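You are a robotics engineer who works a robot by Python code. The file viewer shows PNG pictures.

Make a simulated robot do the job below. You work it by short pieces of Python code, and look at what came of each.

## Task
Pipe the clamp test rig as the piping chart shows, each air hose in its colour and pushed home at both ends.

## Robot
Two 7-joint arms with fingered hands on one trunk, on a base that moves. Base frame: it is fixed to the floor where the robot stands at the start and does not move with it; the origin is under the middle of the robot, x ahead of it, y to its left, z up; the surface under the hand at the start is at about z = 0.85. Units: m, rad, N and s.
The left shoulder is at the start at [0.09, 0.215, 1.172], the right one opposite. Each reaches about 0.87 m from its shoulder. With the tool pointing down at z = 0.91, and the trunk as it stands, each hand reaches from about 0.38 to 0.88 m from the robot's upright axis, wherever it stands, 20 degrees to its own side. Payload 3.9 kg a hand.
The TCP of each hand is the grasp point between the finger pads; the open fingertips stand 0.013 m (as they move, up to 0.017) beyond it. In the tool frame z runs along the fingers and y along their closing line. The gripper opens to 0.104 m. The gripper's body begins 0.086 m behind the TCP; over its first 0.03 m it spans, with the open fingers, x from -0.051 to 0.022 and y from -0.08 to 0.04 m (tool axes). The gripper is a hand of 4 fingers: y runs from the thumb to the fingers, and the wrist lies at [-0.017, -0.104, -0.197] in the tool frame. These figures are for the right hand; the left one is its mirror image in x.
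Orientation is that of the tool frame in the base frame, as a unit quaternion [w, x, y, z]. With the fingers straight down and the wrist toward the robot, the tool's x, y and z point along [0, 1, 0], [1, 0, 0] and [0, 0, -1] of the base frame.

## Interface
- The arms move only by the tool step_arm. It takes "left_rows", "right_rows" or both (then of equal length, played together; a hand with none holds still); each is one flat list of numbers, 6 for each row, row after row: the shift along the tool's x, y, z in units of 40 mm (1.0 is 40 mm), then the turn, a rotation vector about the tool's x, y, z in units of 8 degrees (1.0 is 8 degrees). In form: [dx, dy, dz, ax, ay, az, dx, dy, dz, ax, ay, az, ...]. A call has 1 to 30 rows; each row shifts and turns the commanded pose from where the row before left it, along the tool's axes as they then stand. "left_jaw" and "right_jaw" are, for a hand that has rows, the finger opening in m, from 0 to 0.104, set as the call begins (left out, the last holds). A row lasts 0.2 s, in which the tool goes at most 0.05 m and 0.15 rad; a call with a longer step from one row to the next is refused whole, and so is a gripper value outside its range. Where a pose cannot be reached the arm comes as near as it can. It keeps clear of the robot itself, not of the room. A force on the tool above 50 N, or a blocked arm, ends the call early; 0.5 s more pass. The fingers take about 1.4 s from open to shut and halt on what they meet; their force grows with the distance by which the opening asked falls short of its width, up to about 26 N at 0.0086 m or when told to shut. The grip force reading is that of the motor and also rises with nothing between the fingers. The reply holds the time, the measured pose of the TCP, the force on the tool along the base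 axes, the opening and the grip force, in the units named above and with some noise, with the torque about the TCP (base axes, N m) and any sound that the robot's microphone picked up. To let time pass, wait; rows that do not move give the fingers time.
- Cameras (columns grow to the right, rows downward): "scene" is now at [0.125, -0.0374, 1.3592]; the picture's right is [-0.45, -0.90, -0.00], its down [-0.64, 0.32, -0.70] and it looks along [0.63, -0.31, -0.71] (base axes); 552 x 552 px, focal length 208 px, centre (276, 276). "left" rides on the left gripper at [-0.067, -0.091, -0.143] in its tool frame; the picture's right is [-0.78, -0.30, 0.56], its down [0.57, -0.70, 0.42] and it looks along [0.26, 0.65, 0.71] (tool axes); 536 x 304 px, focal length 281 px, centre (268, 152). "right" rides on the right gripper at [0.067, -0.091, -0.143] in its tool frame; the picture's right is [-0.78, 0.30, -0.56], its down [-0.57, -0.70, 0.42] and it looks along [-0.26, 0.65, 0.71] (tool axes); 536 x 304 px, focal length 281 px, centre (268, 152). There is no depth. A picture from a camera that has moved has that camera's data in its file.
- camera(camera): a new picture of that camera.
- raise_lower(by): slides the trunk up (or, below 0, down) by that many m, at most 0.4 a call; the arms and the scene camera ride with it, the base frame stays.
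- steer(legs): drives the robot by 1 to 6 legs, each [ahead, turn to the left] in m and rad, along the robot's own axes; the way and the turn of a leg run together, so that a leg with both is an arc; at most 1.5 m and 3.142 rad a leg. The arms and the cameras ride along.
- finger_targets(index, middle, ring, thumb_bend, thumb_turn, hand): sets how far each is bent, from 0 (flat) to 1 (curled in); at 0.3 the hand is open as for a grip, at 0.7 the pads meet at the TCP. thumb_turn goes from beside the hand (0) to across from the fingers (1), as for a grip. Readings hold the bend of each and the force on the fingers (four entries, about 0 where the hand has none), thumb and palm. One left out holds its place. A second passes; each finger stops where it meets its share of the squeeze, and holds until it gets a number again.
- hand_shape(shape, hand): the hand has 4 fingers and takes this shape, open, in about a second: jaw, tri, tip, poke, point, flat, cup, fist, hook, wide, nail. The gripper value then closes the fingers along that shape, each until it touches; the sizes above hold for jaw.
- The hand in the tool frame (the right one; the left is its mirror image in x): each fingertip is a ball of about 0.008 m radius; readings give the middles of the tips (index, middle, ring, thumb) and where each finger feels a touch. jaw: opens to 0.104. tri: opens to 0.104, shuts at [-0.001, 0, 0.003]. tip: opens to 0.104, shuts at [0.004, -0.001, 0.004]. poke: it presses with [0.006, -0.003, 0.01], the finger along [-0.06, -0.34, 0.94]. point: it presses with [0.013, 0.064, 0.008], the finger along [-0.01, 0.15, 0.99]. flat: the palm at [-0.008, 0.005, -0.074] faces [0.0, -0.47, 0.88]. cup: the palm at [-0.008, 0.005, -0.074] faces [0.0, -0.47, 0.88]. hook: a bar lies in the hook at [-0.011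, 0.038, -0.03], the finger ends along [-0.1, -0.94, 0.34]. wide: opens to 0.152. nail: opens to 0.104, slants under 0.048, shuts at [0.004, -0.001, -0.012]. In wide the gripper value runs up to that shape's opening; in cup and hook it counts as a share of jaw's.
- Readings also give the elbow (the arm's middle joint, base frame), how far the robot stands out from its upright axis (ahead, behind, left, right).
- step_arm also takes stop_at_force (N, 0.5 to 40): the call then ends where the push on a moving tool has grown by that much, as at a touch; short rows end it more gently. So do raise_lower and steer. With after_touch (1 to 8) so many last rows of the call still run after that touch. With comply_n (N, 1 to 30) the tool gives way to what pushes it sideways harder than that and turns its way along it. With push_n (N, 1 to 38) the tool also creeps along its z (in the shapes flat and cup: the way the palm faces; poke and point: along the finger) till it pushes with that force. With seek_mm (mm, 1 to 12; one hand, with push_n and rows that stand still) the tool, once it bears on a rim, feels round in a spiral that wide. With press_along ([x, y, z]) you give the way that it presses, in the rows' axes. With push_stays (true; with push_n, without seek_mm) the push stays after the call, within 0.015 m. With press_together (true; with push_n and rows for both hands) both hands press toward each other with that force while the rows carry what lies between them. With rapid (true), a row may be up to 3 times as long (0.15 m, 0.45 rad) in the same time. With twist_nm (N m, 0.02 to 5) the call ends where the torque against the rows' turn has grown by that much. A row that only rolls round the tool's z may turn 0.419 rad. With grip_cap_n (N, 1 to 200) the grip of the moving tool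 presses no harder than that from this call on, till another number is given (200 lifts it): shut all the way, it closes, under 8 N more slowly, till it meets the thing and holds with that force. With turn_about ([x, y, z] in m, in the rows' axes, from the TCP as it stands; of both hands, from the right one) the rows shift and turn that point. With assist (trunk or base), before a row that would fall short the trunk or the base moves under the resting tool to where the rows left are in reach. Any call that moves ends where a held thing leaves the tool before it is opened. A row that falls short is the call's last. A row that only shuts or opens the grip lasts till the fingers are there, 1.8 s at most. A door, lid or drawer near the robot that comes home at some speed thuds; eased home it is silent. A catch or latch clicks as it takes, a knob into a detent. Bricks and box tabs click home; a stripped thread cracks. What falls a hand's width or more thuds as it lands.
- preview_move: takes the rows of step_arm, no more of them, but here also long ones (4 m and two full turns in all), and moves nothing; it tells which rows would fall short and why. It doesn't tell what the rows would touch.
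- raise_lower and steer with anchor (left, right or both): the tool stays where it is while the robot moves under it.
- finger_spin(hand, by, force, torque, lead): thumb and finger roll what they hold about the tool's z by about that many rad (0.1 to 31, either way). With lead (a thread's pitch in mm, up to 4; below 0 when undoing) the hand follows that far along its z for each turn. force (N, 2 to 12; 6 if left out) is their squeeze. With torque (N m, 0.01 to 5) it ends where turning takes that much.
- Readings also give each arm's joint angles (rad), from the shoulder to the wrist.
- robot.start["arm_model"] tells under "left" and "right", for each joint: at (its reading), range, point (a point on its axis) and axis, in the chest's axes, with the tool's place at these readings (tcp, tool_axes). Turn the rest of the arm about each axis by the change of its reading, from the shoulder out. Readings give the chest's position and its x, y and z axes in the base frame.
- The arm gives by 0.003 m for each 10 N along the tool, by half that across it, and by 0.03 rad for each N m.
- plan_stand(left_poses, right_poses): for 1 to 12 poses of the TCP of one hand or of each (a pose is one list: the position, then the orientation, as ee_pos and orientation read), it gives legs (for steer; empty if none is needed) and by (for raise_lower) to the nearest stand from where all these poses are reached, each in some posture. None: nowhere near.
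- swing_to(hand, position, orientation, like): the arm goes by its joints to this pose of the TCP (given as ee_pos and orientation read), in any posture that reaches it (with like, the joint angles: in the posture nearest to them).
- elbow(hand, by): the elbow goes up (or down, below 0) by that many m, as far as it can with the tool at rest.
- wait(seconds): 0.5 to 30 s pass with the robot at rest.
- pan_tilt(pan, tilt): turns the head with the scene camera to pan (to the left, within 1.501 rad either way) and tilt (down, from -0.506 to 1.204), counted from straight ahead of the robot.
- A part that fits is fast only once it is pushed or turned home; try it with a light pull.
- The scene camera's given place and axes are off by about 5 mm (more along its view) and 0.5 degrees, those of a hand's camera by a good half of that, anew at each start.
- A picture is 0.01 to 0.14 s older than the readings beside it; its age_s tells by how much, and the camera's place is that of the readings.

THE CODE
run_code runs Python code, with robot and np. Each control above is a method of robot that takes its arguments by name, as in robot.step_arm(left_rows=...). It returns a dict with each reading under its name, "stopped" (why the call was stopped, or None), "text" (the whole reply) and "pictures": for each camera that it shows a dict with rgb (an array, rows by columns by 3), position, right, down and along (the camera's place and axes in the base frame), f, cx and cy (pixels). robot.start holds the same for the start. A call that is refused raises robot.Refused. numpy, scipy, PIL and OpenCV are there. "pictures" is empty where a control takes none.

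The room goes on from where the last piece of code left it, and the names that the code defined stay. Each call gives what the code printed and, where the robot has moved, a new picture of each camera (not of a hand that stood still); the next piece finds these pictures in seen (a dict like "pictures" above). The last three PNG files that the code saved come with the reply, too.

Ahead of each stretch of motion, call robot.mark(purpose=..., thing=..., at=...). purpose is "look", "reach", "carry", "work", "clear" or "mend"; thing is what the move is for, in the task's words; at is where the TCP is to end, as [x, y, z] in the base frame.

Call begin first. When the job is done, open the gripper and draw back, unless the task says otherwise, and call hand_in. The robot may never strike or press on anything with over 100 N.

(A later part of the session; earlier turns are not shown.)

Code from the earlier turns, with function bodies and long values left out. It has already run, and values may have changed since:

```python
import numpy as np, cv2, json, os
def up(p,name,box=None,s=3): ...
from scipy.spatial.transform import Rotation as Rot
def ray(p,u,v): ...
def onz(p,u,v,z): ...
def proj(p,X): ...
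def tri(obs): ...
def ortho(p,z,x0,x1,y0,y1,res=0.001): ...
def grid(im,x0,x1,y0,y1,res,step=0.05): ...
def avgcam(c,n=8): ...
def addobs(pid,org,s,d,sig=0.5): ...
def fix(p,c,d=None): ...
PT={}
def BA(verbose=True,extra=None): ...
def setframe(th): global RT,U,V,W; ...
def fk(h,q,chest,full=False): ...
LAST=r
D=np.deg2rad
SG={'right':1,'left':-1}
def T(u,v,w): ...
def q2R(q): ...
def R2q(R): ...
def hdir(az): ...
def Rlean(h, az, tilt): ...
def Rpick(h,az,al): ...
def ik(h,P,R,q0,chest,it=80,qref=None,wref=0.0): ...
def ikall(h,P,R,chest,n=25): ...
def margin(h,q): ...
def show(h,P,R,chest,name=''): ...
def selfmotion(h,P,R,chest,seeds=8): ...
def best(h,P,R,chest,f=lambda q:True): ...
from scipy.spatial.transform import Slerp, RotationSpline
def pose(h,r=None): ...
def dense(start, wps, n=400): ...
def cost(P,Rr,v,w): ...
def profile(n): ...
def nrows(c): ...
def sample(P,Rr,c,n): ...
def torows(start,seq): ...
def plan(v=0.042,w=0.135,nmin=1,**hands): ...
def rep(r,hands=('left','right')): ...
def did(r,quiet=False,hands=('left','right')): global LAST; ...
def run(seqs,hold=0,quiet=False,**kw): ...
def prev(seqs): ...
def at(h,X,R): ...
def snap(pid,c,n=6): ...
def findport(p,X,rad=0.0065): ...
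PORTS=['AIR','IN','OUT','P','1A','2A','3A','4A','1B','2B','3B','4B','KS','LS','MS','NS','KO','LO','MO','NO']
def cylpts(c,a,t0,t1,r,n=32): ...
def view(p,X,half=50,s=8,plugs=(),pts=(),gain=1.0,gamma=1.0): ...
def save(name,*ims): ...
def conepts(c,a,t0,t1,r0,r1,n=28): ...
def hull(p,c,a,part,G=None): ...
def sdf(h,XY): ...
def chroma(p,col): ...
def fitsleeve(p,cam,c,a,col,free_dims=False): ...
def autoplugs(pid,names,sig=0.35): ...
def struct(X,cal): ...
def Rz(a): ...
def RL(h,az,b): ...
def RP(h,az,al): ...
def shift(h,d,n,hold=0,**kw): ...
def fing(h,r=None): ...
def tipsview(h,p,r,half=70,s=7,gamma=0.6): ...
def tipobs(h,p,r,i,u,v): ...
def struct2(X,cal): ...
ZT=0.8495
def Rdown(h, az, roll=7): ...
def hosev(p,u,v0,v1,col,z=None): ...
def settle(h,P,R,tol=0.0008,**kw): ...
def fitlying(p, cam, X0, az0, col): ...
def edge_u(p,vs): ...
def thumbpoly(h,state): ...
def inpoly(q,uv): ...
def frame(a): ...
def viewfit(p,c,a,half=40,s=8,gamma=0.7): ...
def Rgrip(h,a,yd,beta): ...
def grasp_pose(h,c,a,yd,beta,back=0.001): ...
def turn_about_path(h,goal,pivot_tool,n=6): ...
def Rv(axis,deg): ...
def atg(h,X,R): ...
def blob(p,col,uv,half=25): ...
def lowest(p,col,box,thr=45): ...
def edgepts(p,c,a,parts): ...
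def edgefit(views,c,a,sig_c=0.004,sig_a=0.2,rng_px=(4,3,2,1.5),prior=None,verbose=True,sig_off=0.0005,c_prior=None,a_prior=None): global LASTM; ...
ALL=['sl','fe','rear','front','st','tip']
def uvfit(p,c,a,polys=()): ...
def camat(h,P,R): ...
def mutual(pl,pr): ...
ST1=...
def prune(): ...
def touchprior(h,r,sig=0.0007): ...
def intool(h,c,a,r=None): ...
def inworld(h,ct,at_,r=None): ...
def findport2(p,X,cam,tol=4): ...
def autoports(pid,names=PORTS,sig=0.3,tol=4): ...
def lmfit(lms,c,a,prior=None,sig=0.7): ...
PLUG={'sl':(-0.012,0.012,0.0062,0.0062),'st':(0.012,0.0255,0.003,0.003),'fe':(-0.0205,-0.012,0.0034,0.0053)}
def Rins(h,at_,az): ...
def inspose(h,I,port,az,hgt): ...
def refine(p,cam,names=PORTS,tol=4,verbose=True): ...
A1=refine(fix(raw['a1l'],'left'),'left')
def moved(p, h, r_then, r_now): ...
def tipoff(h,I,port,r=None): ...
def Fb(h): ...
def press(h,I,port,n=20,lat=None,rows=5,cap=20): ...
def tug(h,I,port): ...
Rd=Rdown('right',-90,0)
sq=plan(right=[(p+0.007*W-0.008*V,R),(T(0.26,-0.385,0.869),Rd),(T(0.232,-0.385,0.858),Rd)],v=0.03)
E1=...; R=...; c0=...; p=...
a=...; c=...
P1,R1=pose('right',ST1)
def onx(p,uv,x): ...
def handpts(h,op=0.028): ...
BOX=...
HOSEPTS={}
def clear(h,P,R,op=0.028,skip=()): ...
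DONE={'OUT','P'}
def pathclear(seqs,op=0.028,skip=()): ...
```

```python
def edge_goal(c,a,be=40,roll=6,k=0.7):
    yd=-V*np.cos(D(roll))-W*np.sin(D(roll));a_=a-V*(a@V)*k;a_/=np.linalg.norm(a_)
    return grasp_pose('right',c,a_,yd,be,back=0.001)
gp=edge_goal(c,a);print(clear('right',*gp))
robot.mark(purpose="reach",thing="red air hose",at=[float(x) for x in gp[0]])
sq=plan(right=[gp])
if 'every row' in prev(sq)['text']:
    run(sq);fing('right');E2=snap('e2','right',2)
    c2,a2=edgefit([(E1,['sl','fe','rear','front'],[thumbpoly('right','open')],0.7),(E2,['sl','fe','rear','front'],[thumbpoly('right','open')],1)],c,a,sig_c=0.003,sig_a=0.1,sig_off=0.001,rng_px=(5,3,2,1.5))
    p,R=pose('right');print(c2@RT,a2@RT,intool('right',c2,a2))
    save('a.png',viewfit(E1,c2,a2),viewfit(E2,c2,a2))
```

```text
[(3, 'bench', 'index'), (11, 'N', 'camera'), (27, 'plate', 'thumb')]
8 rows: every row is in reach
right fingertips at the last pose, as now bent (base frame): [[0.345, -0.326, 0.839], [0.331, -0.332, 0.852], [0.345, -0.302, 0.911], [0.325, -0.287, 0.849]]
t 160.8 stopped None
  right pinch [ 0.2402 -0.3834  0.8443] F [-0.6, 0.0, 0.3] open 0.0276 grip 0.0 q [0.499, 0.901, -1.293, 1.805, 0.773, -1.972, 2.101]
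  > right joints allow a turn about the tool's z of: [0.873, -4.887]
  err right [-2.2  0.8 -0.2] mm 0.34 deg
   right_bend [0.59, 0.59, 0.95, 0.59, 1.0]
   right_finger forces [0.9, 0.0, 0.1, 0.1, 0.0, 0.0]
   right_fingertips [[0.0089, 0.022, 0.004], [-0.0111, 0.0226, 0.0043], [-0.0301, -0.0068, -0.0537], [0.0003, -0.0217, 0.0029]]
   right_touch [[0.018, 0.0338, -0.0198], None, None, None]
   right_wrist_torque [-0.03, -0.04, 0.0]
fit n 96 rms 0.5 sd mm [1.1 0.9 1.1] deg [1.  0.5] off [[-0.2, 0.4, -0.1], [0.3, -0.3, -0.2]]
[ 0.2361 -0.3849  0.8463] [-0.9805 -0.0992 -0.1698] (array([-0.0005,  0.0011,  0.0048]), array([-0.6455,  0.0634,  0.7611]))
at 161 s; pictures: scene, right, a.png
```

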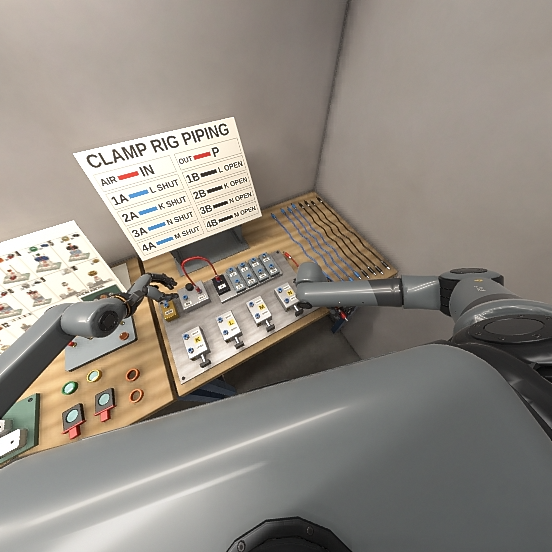

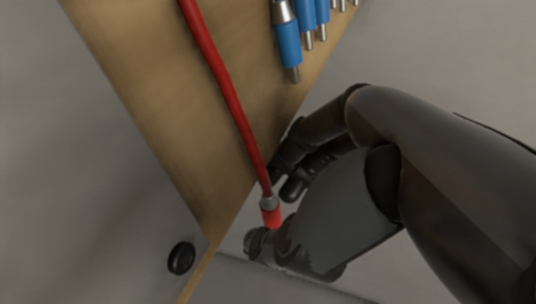

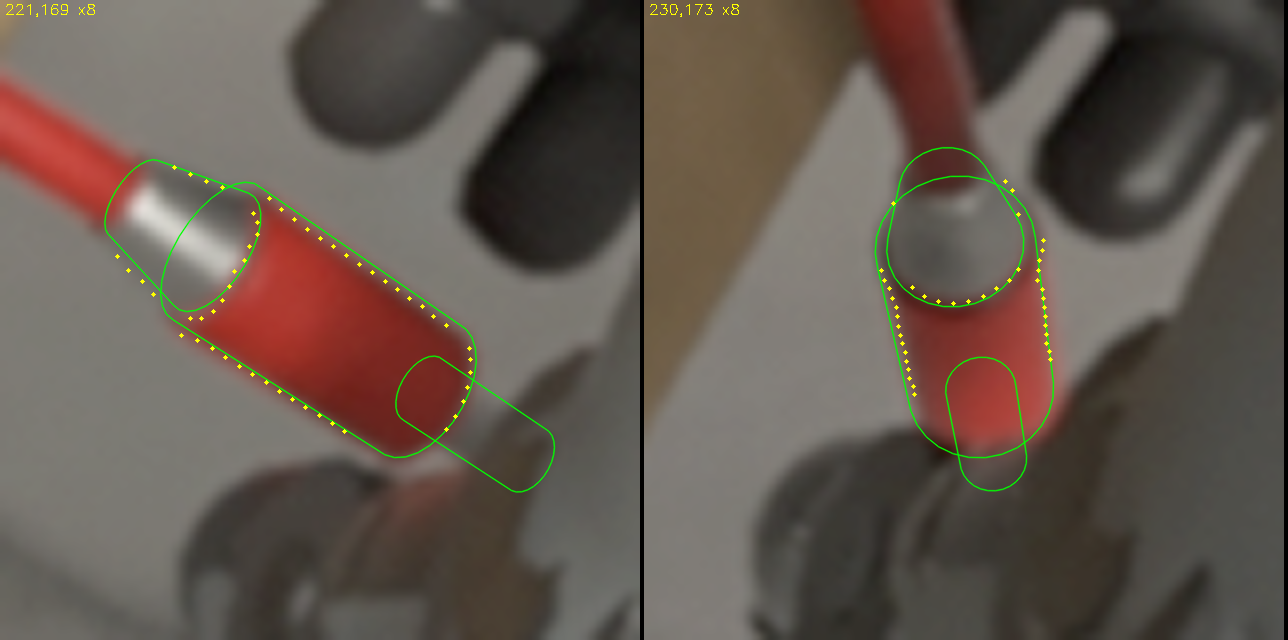

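```python
def arch(pa,pb,L):
    A=PT[pa]+0.033*W;B=PT[pb]+0.033*W;t=np.linspace(0,1,60)[:,None]
    def cur(k): return (1-t)**3*A+3*(1-t)**2*t*(A+k*W)+3*(1-t)*t*t*(B+k*W)+t**3*B
    ks=np.linspace(0.01,0.5,100);ls=[np.linalg.norm(np.diff(cur(k),axis=0),axis=1).sum() for k in ks];return cur(np.interp(L-0.041,ls,ks))
HOSEPTS['OUT-P']=arch('OUT','P',0.326)
did(robot.step_arm(right_rows=[0.]*6*2,right_jaw=0.0,grip_cap_n=7),hands=('right',));fing('right')
p,R=pose('right')
Rtop=Rv(V,-30)@Rlean('right',90,-22)
Rm=Slerp([0,1],Rot.from_matrix([R,Rtop]))([0.08,0.85]).as_matrix()
robot.mark(purpose="carry",thing="red air hose",at=[float(x) for x in T(0.47,-0.44,1.32)])
Rl=Rlean('left',-100,33);pl0,Rl0=pose('left')
sq=plan(right=[(p+0.04*W-0.01*U,Rm[0]),atg('right',T(0.45,-0.44,1.08),Rm[1]),atg('right',T(0.47,-0.44,1.20),Rtop),atg('right',T(0.47,-0.44,1.32),Rtop)],
        left=[atg('left',T(0.43,0.08,1.03),Rl0),atg('left',T(0.42,-0.26,1.06),Rl)],v=0.032)
pathclear(sq)
if LAST['right_finger forces'][0]>1 and 'every row' in prev(sq)['text']:
    run(sq,left_jaw=0.04,grip_cap_n=7);fing('right')
    H1=snap('h1','left',1);Ss=snap('h1s','scene',1)
```

```text
t 162.3 stopped None
  right pinch [ 0.2423 -0.3843  0.8442] F [-0.3, -0.5, -0.3] open 0.0054 grip 4.3 q [0.497, 0.901, -1.293, 1.805, 0.771, -1.97, 2.101]
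  > right joints allow a turn about the tool's z of: [0.873, -4.887]
   right_bend [0.68, 0.69, 0.97, 0.66, 1.0]
   right_finger forces [2.1, 2.3, 0.1, 0.0, 4.6, 0.0]
   right_fingertips [[0.0082, 0.01, 0.0045], [-0.0107, 0.0096, 0.0041], [-0.0297, -0.0063, -0.0568], [0.0003, -0.014, 0.0028]]
   right_touch [[0.0049, 0.0047, 0.0022], [-0.0083, 0.0044, 0.0064], None, [-0.0001, -0.0076, 0.0036]]
   right_wrist_torque [-0.02, 0.03, 0.0]
 clearance right [((12, 'bench', 'index'), 0), ((29, 'bench', 'index'), 1), ((40, 'bench', 'index'), 2)]
 clearance left [((42, 'OUT-P', 'index'), 1), ((44, 'OUT-P', 'index'), 0), ((47, 'OUT-P', 'index'), 2)]
21 rows: every row is in reach
left fingertips at the last pose, as now bent (base frame): [[0.496, -0.148, 1.068], [0.494, -0.131, 1.057], [0.463, -0.086, 1.095], [0.455, -0.143, 1.063]]
right fingertips at the last pose, as now bent (base frame): [[0.577, -0.288, 1.322], [0.577, -0.306, 1.328], [0.531, -0.312, 1.378], [0.558, -0.3, 1.314]]
t 167.3 stopped None
  right pinch [ 0.4729 -0.4317  1.3187] F [0.8, 1.0, 0.0] open 0.0047 grip 7.6 q [1.215, 1.972, -1.25, 2.456, 0.447, -0.784, 1.239]
  left pinch [ 0.4228 -0.2653  1.0626] F [-0.3, 0.3, 0.7] open 0.0389 grip 0.1 q [0.586, 0.379, -0.798, 1.944, -2.866, 1.269, -1.712]
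  > left joints allow a turn about the tool's z of: [1.047, -4.014]
  > right joints allow a turn about the tool's z of: [1.745, -4.014]
  err right [ 1.3  2.9 -0.6] mm 0.18 deg
  err left [ 2.5 -1.  -1.1] mm 0.46 deg
   right_bend [0.68, 0.7, 1.0, 0.66, 1.0]
   right_finger forces [3.6, 4.7, 0.1, 0.0, 7.1, 0.0]
   right_fingertips [[0.0082, 0.01, 0.0045], [-0.0108, 0.0087, 0.004], [-0.0302, -0.0052, -0.0636], [0.0003, -0.014, 0.0028]]
   right_touch [[0.0061, 0.0044, 0.0016], [-0.0078, 0.0033, 0.0082], None, [-0.0012, -0.0069, 0.0028]]
   right_wrist_torque [-0.02, 0.0, 0.02]
at 167 s; pictures: scene, right, left
```

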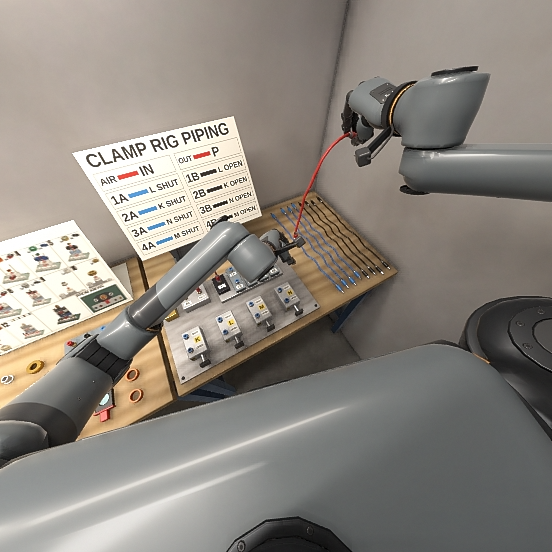

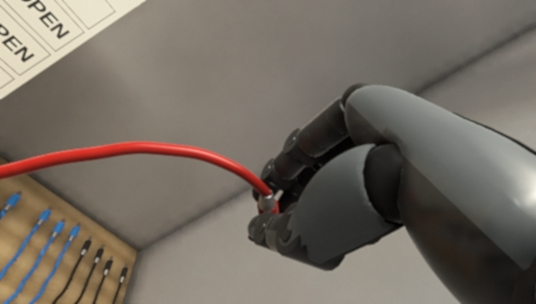

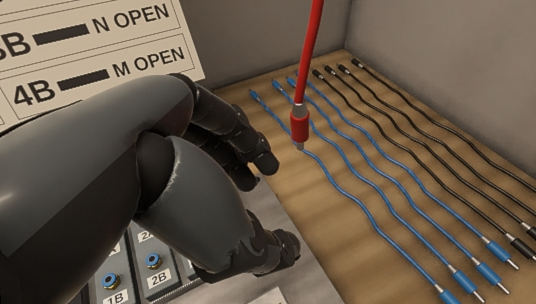

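```python
def searchplug(p,c,a,parts=('sl','rear','front','fe','st'),R_=60,scales=(0.8,0.9,1,1.1,1.22,1.35),polys=(),top=1):
    im=cv2.GaussianBlur(p['rgb'].astype(np.float32)**0.6,(0,0),0.8);gx=cv2.Sobel(im,-1,1,0)/8;gy=cv2.Sobel(im,-1,0,1)/8
    H,Wd=im.shape[:2];mask=np.ones((H,Wd),np.uint8)
    for q in polys: cv2.fillPoly(mask,[np.array(q,np.int32)],0)
    NB=8;G=[np.pad(np.minimum(np.linalg.norm(gx*np.cos(k*np.pi/NB)+gy*np.sin(k*np.pi/NB),axis=2),1.5)*mask,200) for k in range(NB)]
    G=[G[k]-0.6*G[(k+NB//2)%NB] for k in range(NB)]
    o=p['position'];res=[]
    for s in scales:
        cs=o+(c-o)/s;S_=np.zeros((2*R_+1,2*R_+1));n=0
        for t,rv,tan,part in edgepts(p,cs,a,parts):
            X=cs+a*t+rv;uv=proj(p,X);tv=proj(p,X+tan*1e-4)-uv;k=int(round(np.arctan2(-tv[0],tv[1])/np.pi*NB))%NB
            x,y=int(uv[0])+200,int(uv[1])+200
            if x-R_<0 or y-R_<0 or y+R_+1>H+400 or x+R_+1>Wd+400: continue
            S_+=G[k][y-R_:y+R_+1,x-R_:x+R_+1];n+=1
        iy,ix=np.unravel_index(S_.argmax(),S_.shape);uv=proj(p,cs)+[ix-R_,iy-R_];_,d=ray(p,*uv)
        res.append((S_.max()/max(n,1),o+d*((cs-o)@p['along'])/(d@p['along'])))
    res.sort(key=lambda x:-x[0]);return res[0][1],res[0][0]
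LOCC=np.array([(0,60),(170,65),(215,90),(283,160),(270,185),(255,205),(305,235),(295,280),(200,304),(0,304)],float)
def hangfit(p,guess,R_=80):
    c,sc_=searchplug(p,guess,-W,R_=R_,polys=[LOCC]);c,sc_=searchplug(p,c,-W,R_=6,scales=(0.92,0.96,1,1.04,1.08),polys=[LOCC])
    c,a=edgefit([(p,ALL,[LOCC],1)],c,-W,sig_c=0.02,sig_a=0.15,verbose=False,sig_off=1e-5,rng_px=(3,2,1.5));return c,a,sc_
def twoshots(cam='left',dt=0.55):
    p1=fix(robot.camera(camera=cam)['pictures'][cam],cam);did(robot.wait(seconds=dt),True);p2=fix(robot.camera(camera=cam)['pictures'][cam],cam);return p1,p2
Ha,Hb=twoshots()
o,d=ray(Ha,299,127);g=o+d*0.185
ims=[];cs=[]
for q in(H1,Ha,Hb):
    c,a,s_=hangfit(q,g);cs.append(c);print(c@RT,a@RT,round(s_,2));ims.append(viewfit(q,c,a,35,7))
save('a.png',*ims);fing('right')
```

```text
[ 0.4547 -0.3016  1.0813] [ 0.0336  0.0328 -0.9989] 1.03
[ 0.4505 -0.2951  1.0786] [ 0.0272  0.0827 -0.9962] 0.92
[ 0.4521 -0.2956  1.0769] [ 0.0144  0.0811 -0.9966] 0.93
   right_bend [0.7, 0.7, 1.0, 0.66, 1.0]
   right_finger forces [3.0, 4.3, 0.1, 0.0, 6.8, 0.0]
   right_fingertips [[0.0076, 0.0082, 0.0034], [-0.0108, 0.0087, 0.004], [-0.0302, -0.0052, -0.0636], [0.0003, -0.014, 0.0028]]
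   right_touch [[0.006, 0.0051, 0.0022], [-0.0075, 0.0039, 0.0083], None, [0.0001, -0.0061, 0.003]]
   right_wrist_torque [0.0, -0.03, 0.0]
at 171 s; pictures: scene, a.png
```

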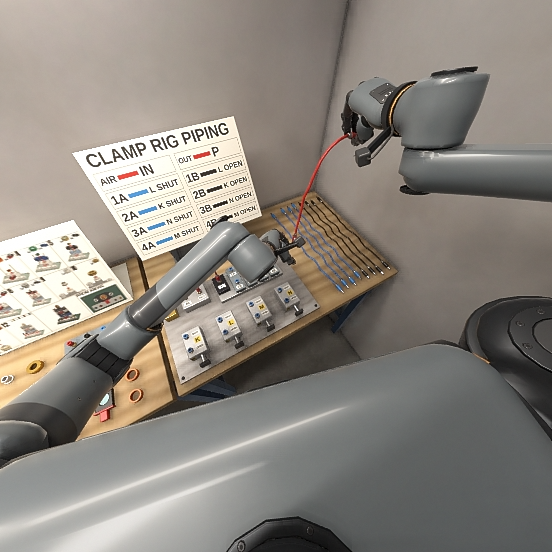

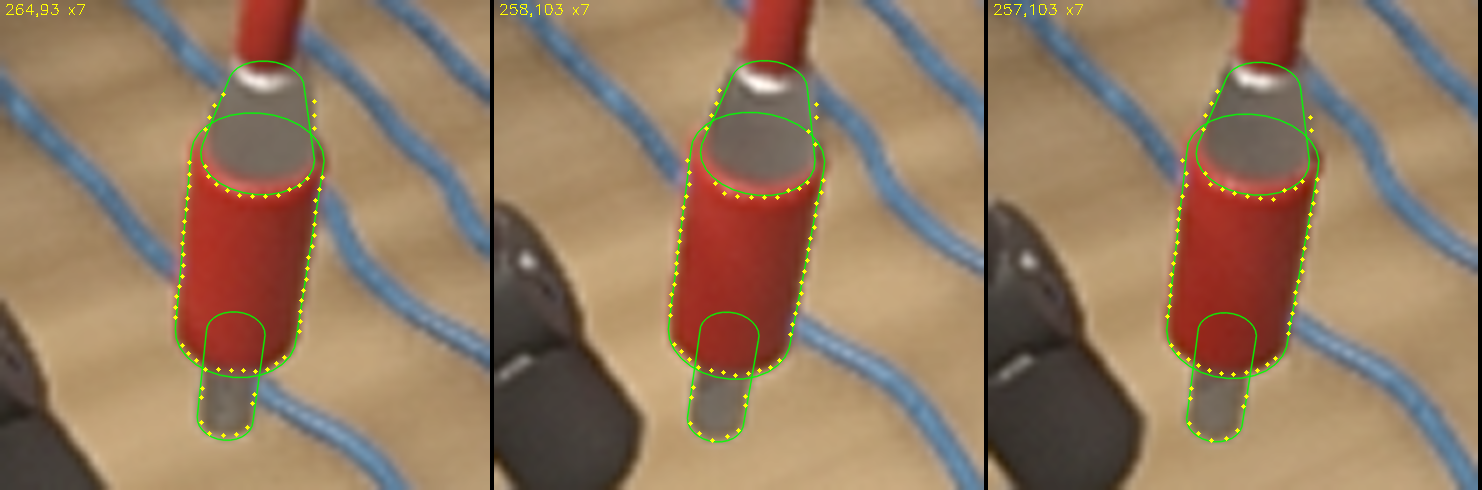

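```python
def airgrasp(c,a,az=-100,be=32,cap=7):
    yl=Rlean('left',az,be)[:,1];e=hdir(az);a=a*0.5-W*0.5;a/=np.linalg.norm(a)
    gp=grasp_pose('left',c,a,yl,be,back=0.001)
    robot.mark(purpose="reach",thing=THING,at=[float(x) for x in gp[0]])
    p,R=pose('left');d=(gp[0]-p)@e
    wps=[(gp[0]-e*max(0.03,min(d,0.045)),gp[1]),(gp[0]-0.02*e,gp[1])]
    run(plan(left=wps,v=0.03),left_jaw=0.034,quiet=True)
    Ha,Hb=twoshots();out=[hangfit(q,c,R_=25) for q in(Ha,Hb)]
    for o in out: print(' plug',o[0]@RT,round(o[2],2))
    ims=[view(q,o[0],45,6,[o[:2]],gamma=0.7) for q,o in zip((Ha,Hb),out)]
    c2=(out[0][0]+out[1][0])/2
    if np.linalg.norm(out[0][0]-out[1][0])>0.009 or np.linalg.norm(c2-c)>0.02 or min(o[2] for o in out)<0.45: save('a.png',*ims);print('NOT GRASPED');return c2
    gp=grasp_pose('left',c2+0.0008*e,a,yl,be,back=0.001)
    run(plan(left=[gp],v=0.02),quiet=True)
    did(robot.step_arm(left_rows=[0.]*6*2,left_jaw=0.0,grip_cap_n=cap),hands=('left',));fing('left')
    q=fix(robot.camera(camera='left')['pictures']['left'],'left');save('a.png',*ims,view(q,c2,45,6,[(c2,a)],gamma=0.7));return c2
THING="red air hose"
c2=airgrasp((cs[1]+cs[2])/2,a);fing('right')
```

```text
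plug [ 0.4579 -0.2996  1.0746] 1.17
 plug [ 0.4577 -0.3007  1.0752] 1.16
t 177.0 stopped None
  left pinch [ 0.4595 -0.3047  1.0798] F [1.1, 0.2, 0.2] open 0.0 grip 7.4 q [0.913, 0.374, -0.922, 1.707, -2.702, 1.241, -1.611]
  > left joints allow a turn about the tool's z of: [0.873, -3.491]
   left_bend [0.69, 0.7, 0.97, 0.69, 1.0]
   left_finger forces [3.3, 3.8, 0.0, 0.0, 8.0, 0.0]
   left_fingertips [[-0.0072, 0.0075, 0.004], [0.0105, 0.0064, 0.0054], [0.0305, -0.0062, -0.0572], [-0.0005, -0.0123, 0.0037]]
   left_touch [[-0.0053, 0.0019, 0.0024], [0.0065, 0.003, 0.0118], None, [0.0004, -0.0061, 0.0046]]
   left_wrist_torque [0.0, 0.01, -0.02]
   right_bend [0.68, 0.7, 1.0, 0.66, 1.0]
   right_finger forces [3.0, 1.9, 0.1, 0.0, 4.4, 0.0]
   right_fingertips [[0.0081, 0.0102, 0.0032], [-0.0117, 0.0071, 0.0028], [-0.0307, -0.0047, -0.0635], [-0.0001, -0.014, 0.0031]]
   right_touch [[0.0056, 0.0051, 0.0045], [-0.008, 0.0019, 0.0073], None, [0.0001, -0.0084, 0.0044]]
   right_wrist_torque [-0.01, -0.03, 0.04]
at 177 s; pictures: scene, left, a.png
```

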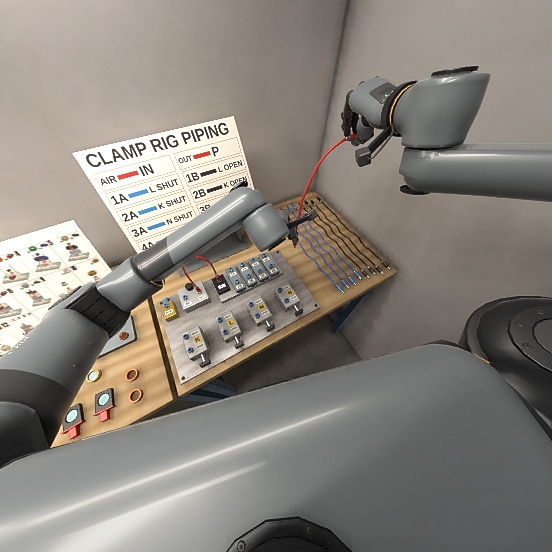

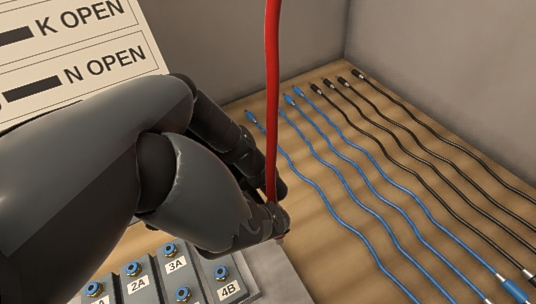

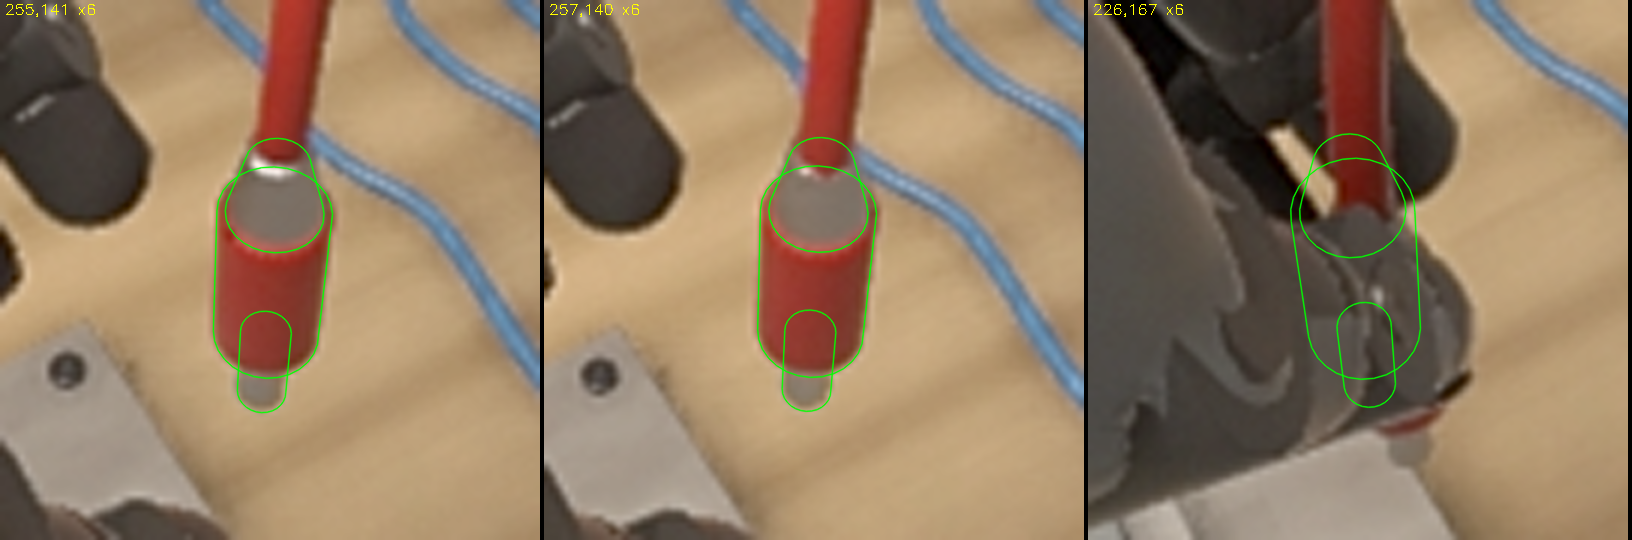

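```python
B=fix(robot.camera(camera='right')['pictures']['right'],'right');Ss=fix(robot.camera(camera='scene')['pictures']['scene'],'scene')
save('a.png',view(B,pose('right')[0],50,8,gamma=0.6),view(seen['right'] if 'right' in seen else B,np.array([262,205]),50,8,gamma=0.6))
```

```text
at 180 s; pictures: a.png
```

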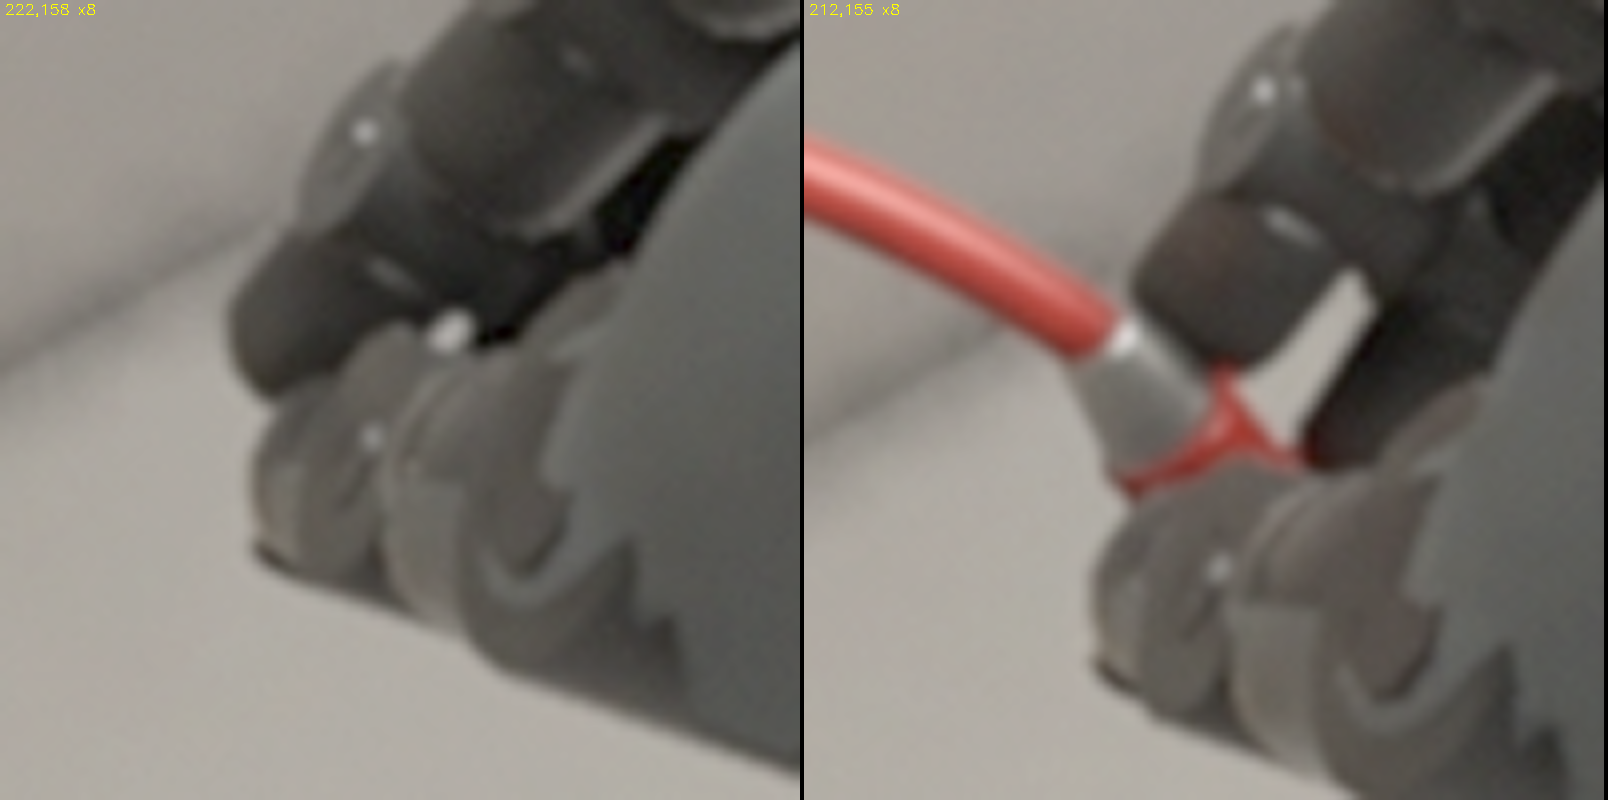

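```python
r=did(robot.wait(seconds=0.5));fing('left')
A=fix(robot.camera(camera='left')['pictures']['left'],'left');Ss=fix(robot.camera(camera='scene')['pictures']['scene'],'scene');B=fix(robot.camera(camera='right')['pictures']['right'],'right')
save('a.png',view(Ss,np.array([310,260]),70,7));up(A,'b.png',None,2);up(B,'c.png',None,2)
```

```text
t 183.2 stopped None
  left pinch [ 0.4594 -0.3048  1.0798] F [0.1, 0.4, 0.2] open 0.0 grip 6.7 q [0.915, 0.372, -0.922, 1.707, -2.702, 1.241, -1.611]
  right pinch [ 0.4732 -0.4327  1.319 ] F [0.3, 0.4, 0.6] open 0.0003 grip 7.1 q [1.216, 1.972, -1.25, 2.456, 0.447, -0.782, 1.239]
   left_bend [0.69, 0.7, 1.0, 0.68, 1.0]
   left_finger forces [3.0, 4.4, 0.0, 0.0, 8.2, 0.1]
   left_fingertips [[-0.007, 0.0084, 0.0038], [0.0105, 0.0064, 0.0054], [0.0306, -0.0053, -0.0636], [0.0012, -0.0111, 0.0029]]
   left_touch [[-0.004, 0.0036, 0.0031], [0.0067, 0.0028, 0.012], None, [0.0008, -0.0058, 0.0057]]
   left_wrist_torque [0.02, 0.04, 0.02]
at 183 s; pictures: scene, right, a.png, b.png, c.png
```

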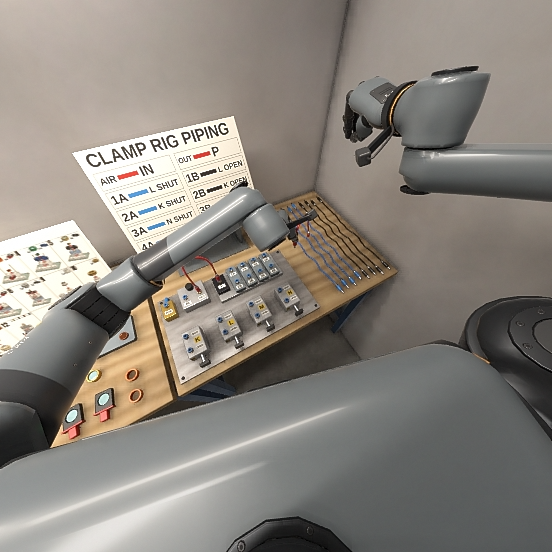

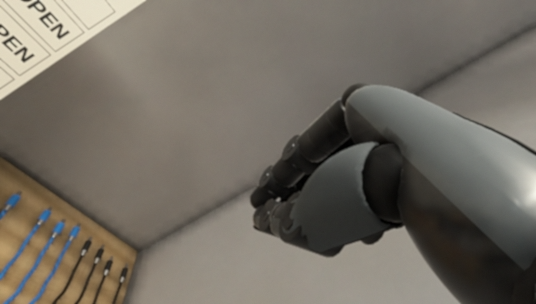

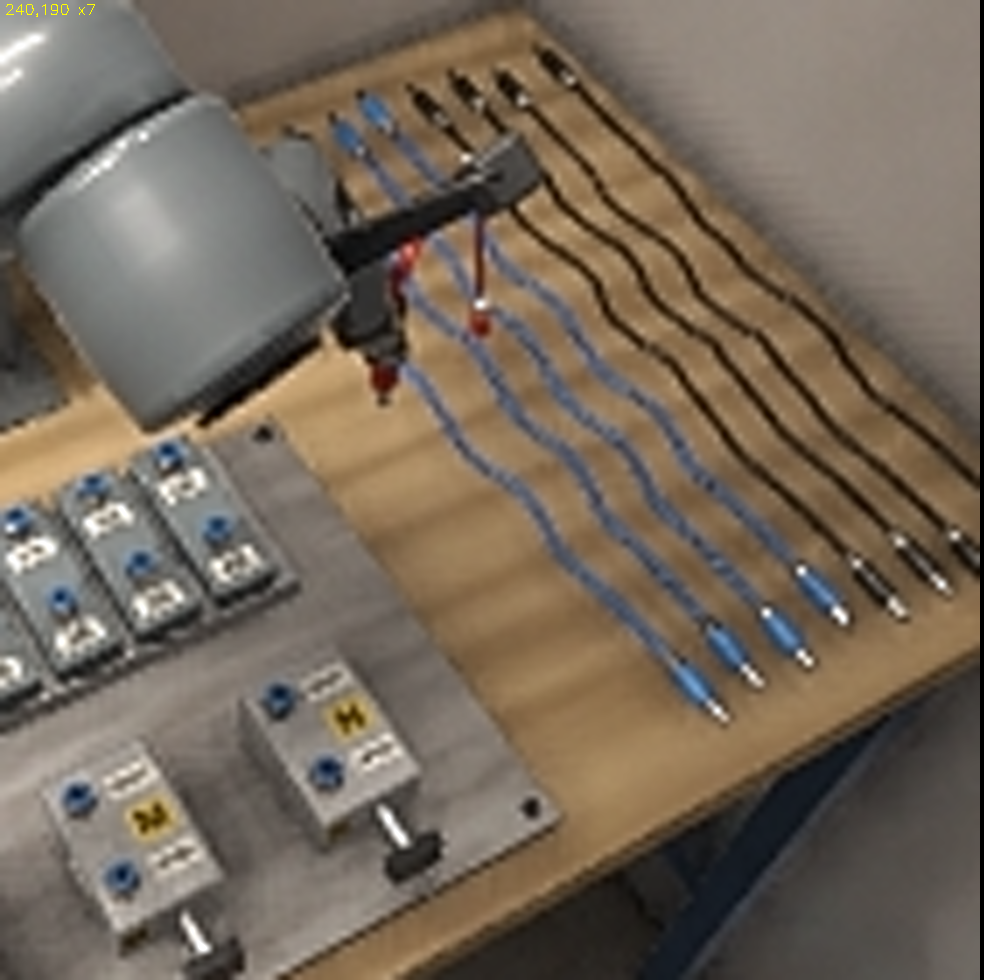

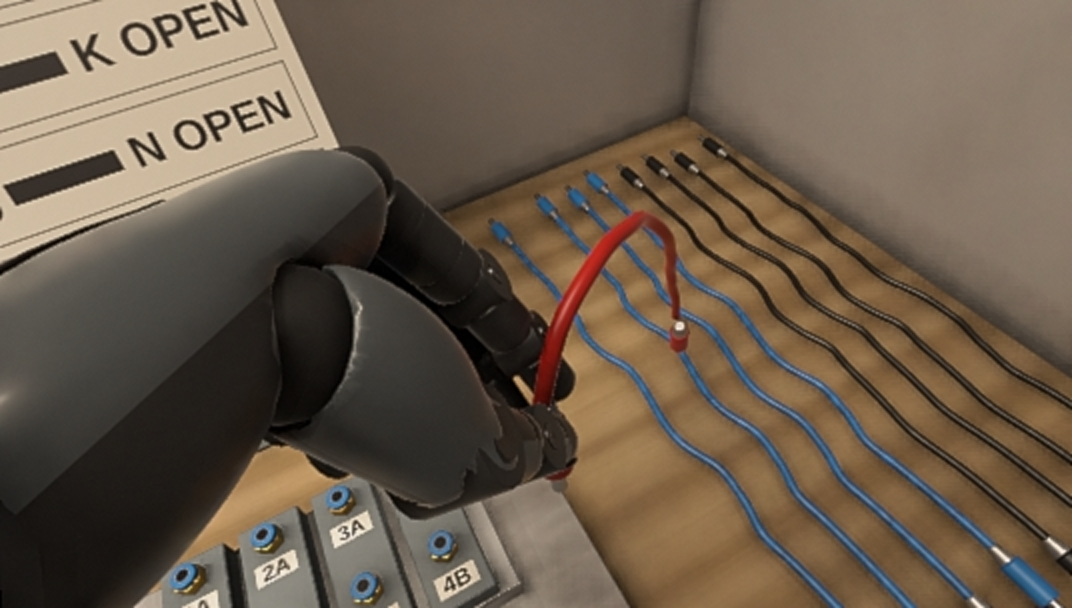

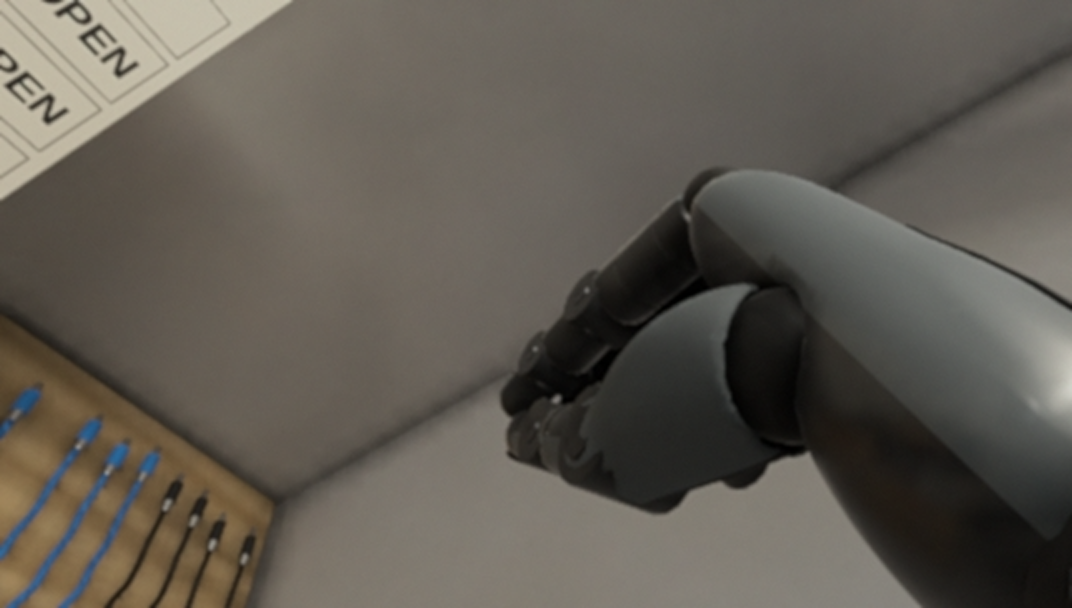

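```python
ROCC=LOCC.copy();ROCC[:,0]=536-ROCC[:,0]+1
OCC={'left':LOCC,'right':ROCC}
def hangfit(p,guess,R_=80,h='left',scales=(0.8,0.9,1,1.1,1.22,1.35)):
    c,sc_=searchplug(p,guess,-W,R_=R_,polys=[OCC[h]],scales=scales);c,sc_=searchplug(p,c,-W,R_=6,scales=(0.92,0.96,1,1.04,1.08),polys=[OCC[h]])
    c,a=edgefit([(p,ALL,[OCC[h]],1)],c,-W,sig_c=0.02,sig_a=0.15,verbose=False,sig_off=1e-5,rng_px=(3,2,1.5));return c,a,sc_
X,e=tri([(A,340,168),(Ss,308.6,235.7)]);print(X@RT,e)
o,d=ray(A,340,168);Xg=o+d*0.37;print(Xg@RT)
robot.mark(purpose="mend",thing="red air hose",at=[float(x) for x in Xg])
Rr=Rlean('right',90,30)
sq=plan(right=[atg('right',T(0.52,-0.51,1.16),Rv(V,-10)@Rlean('right',90,15)),atg('right',Xg-0.065*V+0.005*W,Rr)],v=0.045)
pathclear(sq)
if 'every row' in prev(sq)['text']:
    run(sq,right_jaw=0.04);fing('left')
    Ha,Hb=twoshots('right');A=fix(robot.camera(camera='left')['pictures']['left'],'left')
    out=[hangfit(q,Xg,h='right') for q in(Ha,Hb)]
    for o in out: print(o[0]@RT,o[1]@RT,round(o[2],2))
    save('a.png',*[view(q,o[0],45,6,[o[:2]],gamma=0.7) for q,o in zip((Ha,Hb),out)])
```

```text
[ 0.5417 -0.4319  0.937 ] [array([-0.6,  0. ]), array([ 0.2, -0. ])]
[ 0.5385 -0.4299  0.9419]
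 clearance right [((48, 'wallR', 'wrist'), 11), ((50, 'wallR', 'wrist'), 10), ((55, 'wallR', 'wrist'), 9)]
12 rows: every row is in reach
right fingertips at the last pose, as now bent (base frame): [[0.651, -0.329, 0.952], [0.653, -0.345, 0.944], [0.66, -0.395, 0.993], [0.643, -0.338, 0.949]]
t 186.9 stopped None
  right pinch [ 0.5391 -0.4918  0.9509] F [-0.3, -0.7, -0.7] open 0.0384 grip 0.1 q [0.902, 1.054, -1.178, 0.995, 2.356, -0.735, -0.489]
  > right joints allow a turn about the tool's z of: [1.92, -0.349]
  err right [-0.5 -1.3  0.6] mm 0.39 deg
   left_bend [0.69, 0.7, 1.0, 0.68, 1.0]
   left_finger forces [3.0, 4.4, 0.0, 0.0, 8.1, 0.0]
   left_fingertips [[-0.007, 0.0084, 0.0038], [0.0105, 0.0064, 0.0054], [0.0306, -0.0053, -0.0636], [0.0012, -0.0111, 0.0029]]
   left_touch [[-0.0041, 0.0028, 0.0025], [0.0069, 0.0032, 0.0122], None, [0.0004, -0.0064, 0.0062]]
   left_wrist_torque [-0.02, 0.01, 0.01]
[ 0.5329 -0.4267  0.892 ] [ 0.0843 -0.1169 -0.9896] 0.94
[ 0.5047 -0.4408  0.8962] [ 0.0126 -0.1485 -0.9888] 0.9
at 188 s; pictures: scene, right, a.png
```

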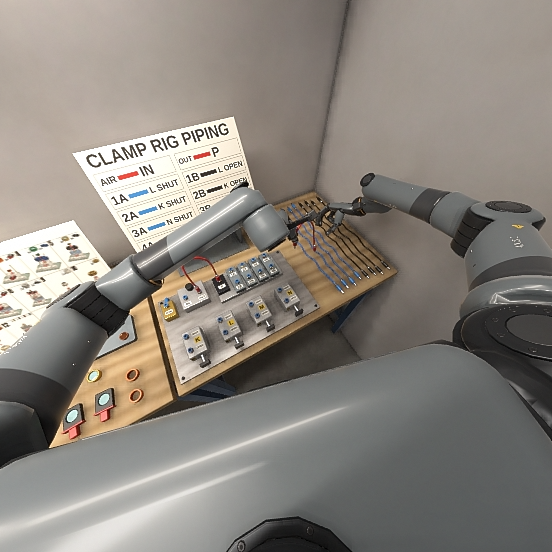

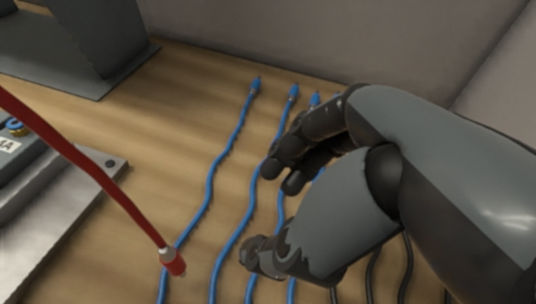

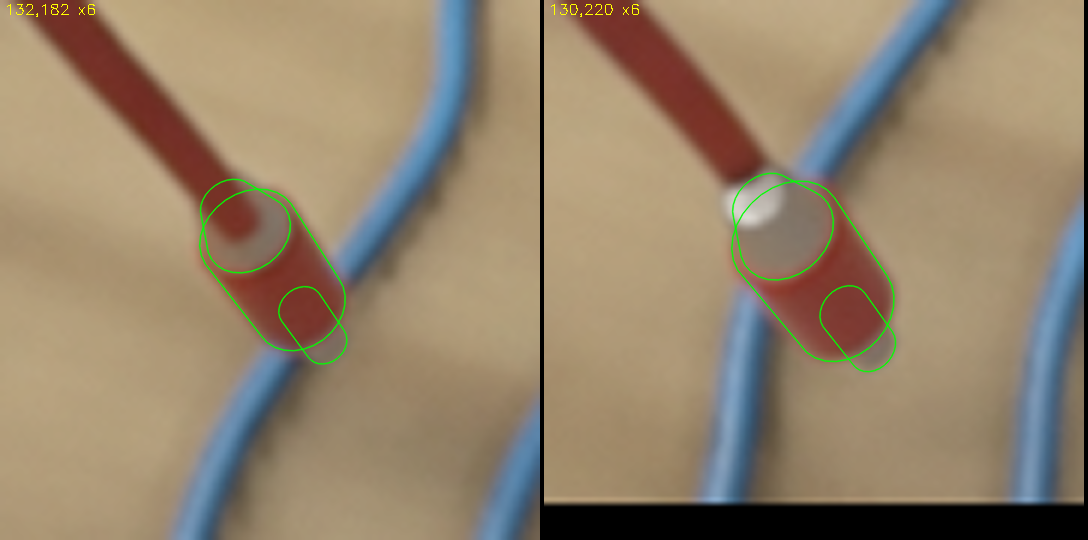

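```python
import inspect,time
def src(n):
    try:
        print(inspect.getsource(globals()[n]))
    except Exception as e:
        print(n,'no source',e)
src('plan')
import os
print(os.listdir('.'))
```

```text
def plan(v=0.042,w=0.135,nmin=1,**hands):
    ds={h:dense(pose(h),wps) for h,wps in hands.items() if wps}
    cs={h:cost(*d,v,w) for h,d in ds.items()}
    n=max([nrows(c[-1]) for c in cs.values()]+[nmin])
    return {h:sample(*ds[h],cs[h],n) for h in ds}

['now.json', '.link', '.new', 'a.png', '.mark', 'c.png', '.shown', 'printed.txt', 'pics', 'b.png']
at 188 s; pictures: none, as the robot has not moved
```

```python
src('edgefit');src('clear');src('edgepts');print(PLUG);print(ALL)
ps={c:fix(robot.camera(camera=c)['pictures'][c],c) for c in('scene','left','right')}
up(ps['scene'],'a.png',s=2);up(ps['left'],'b.png',s=2);up(ps['right'],'c.png',s=2)
```

```text
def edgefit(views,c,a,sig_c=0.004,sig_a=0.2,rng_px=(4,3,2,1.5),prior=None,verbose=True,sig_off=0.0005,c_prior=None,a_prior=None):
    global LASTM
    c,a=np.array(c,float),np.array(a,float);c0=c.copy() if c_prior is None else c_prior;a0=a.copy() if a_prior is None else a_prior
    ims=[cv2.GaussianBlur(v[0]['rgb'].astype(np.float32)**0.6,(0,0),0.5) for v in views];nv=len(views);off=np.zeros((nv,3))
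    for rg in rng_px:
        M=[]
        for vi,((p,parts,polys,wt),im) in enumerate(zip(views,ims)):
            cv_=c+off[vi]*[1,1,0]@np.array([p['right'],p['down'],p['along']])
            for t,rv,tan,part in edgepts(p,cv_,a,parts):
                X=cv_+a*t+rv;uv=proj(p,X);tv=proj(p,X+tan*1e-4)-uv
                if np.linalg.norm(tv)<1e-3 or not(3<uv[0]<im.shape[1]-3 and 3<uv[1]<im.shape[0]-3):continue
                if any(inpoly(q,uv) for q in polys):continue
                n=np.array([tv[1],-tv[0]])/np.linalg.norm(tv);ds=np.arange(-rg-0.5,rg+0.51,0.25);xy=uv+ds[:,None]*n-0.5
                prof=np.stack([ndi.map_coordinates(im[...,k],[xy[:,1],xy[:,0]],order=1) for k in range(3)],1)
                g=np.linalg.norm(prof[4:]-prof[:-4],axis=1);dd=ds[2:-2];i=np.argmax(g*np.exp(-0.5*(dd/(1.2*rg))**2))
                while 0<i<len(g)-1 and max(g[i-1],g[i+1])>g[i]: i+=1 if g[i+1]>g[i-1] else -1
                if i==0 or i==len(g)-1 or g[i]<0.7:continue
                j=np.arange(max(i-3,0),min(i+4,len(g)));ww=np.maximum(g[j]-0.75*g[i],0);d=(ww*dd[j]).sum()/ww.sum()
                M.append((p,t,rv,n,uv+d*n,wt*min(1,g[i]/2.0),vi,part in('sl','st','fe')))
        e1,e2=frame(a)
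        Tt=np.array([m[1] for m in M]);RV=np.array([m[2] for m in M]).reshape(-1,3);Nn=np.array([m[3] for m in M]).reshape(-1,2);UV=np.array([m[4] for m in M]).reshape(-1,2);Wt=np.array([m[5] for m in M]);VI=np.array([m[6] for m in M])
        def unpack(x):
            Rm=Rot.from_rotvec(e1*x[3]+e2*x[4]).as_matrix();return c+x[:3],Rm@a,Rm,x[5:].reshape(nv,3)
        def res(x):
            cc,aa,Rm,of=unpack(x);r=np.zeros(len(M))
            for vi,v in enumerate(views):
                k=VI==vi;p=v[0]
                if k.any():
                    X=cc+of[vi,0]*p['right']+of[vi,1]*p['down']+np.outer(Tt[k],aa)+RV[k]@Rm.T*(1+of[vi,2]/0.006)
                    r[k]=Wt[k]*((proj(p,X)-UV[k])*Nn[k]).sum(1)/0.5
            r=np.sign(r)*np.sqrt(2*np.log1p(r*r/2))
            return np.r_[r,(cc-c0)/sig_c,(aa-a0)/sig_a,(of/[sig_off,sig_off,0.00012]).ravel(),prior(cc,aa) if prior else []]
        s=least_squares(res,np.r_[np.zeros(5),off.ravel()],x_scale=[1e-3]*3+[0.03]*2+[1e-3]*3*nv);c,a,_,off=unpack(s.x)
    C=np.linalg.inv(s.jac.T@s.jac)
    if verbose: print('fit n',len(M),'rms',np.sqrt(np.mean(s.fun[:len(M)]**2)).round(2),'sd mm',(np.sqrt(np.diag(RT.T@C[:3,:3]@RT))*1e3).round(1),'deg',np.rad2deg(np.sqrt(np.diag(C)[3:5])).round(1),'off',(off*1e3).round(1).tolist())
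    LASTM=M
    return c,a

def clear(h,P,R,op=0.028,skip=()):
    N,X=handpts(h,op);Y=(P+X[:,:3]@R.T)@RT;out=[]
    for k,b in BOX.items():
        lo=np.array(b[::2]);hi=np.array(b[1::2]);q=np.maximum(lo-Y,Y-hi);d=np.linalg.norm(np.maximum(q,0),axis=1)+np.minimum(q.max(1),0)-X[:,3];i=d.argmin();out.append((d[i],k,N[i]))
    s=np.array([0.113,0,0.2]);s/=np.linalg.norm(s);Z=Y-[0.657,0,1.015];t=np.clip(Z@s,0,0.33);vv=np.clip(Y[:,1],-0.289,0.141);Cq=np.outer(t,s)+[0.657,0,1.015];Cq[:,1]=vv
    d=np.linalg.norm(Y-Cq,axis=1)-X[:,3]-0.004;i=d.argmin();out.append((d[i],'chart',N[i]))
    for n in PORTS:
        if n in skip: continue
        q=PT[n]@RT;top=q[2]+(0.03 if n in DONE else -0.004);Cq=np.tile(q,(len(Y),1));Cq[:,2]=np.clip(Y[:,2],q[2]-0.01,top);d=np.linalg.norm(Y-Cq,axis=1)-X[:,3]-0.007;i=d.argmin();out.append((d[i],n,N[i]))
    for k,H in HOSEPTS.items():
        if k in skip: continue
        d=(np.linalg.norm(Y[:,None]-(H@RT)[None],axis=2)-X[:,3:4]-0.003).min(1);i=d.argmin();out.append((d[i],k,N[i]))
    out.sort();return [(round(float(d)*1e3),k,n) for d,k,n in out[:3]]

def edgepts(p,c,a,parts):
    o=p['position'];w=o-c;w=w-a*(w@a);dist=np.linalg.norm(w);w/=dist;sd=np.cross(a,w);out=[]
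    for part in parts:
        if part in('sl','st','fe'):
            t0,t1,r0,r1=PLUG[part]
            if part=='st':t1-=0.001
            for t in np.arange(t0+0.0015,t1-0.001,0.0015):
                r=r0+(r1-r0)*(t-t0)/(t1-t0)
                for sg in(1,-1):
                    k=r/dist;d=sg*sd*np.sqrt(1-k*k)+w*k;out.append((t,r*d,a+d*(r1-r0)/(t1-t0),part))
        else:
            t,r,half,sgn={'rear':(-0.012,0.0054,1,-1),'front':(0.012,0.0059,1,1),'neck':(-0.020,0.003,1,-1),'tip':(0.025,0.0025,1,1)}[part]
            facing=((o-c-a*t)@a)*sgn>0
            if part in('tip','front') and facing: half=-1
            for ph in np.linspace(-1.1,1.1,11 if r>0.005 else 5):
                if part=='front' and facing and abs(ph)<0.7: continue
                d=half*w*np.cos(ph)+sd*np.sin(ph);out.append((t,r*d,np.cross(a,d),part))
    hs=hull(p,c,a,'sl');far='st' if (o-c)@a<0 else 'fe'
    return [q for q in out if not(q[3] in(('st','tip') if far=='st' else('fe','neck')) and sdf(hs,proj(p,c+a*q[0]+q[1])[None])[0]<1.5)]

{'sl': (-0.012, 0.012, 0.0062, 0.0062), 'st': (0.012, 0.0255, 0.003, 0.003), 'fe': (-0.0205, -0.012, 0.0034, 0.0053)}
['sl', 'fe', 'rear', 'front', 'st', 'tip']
at 190 s; pictures: a.png, b.png, c.png
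```

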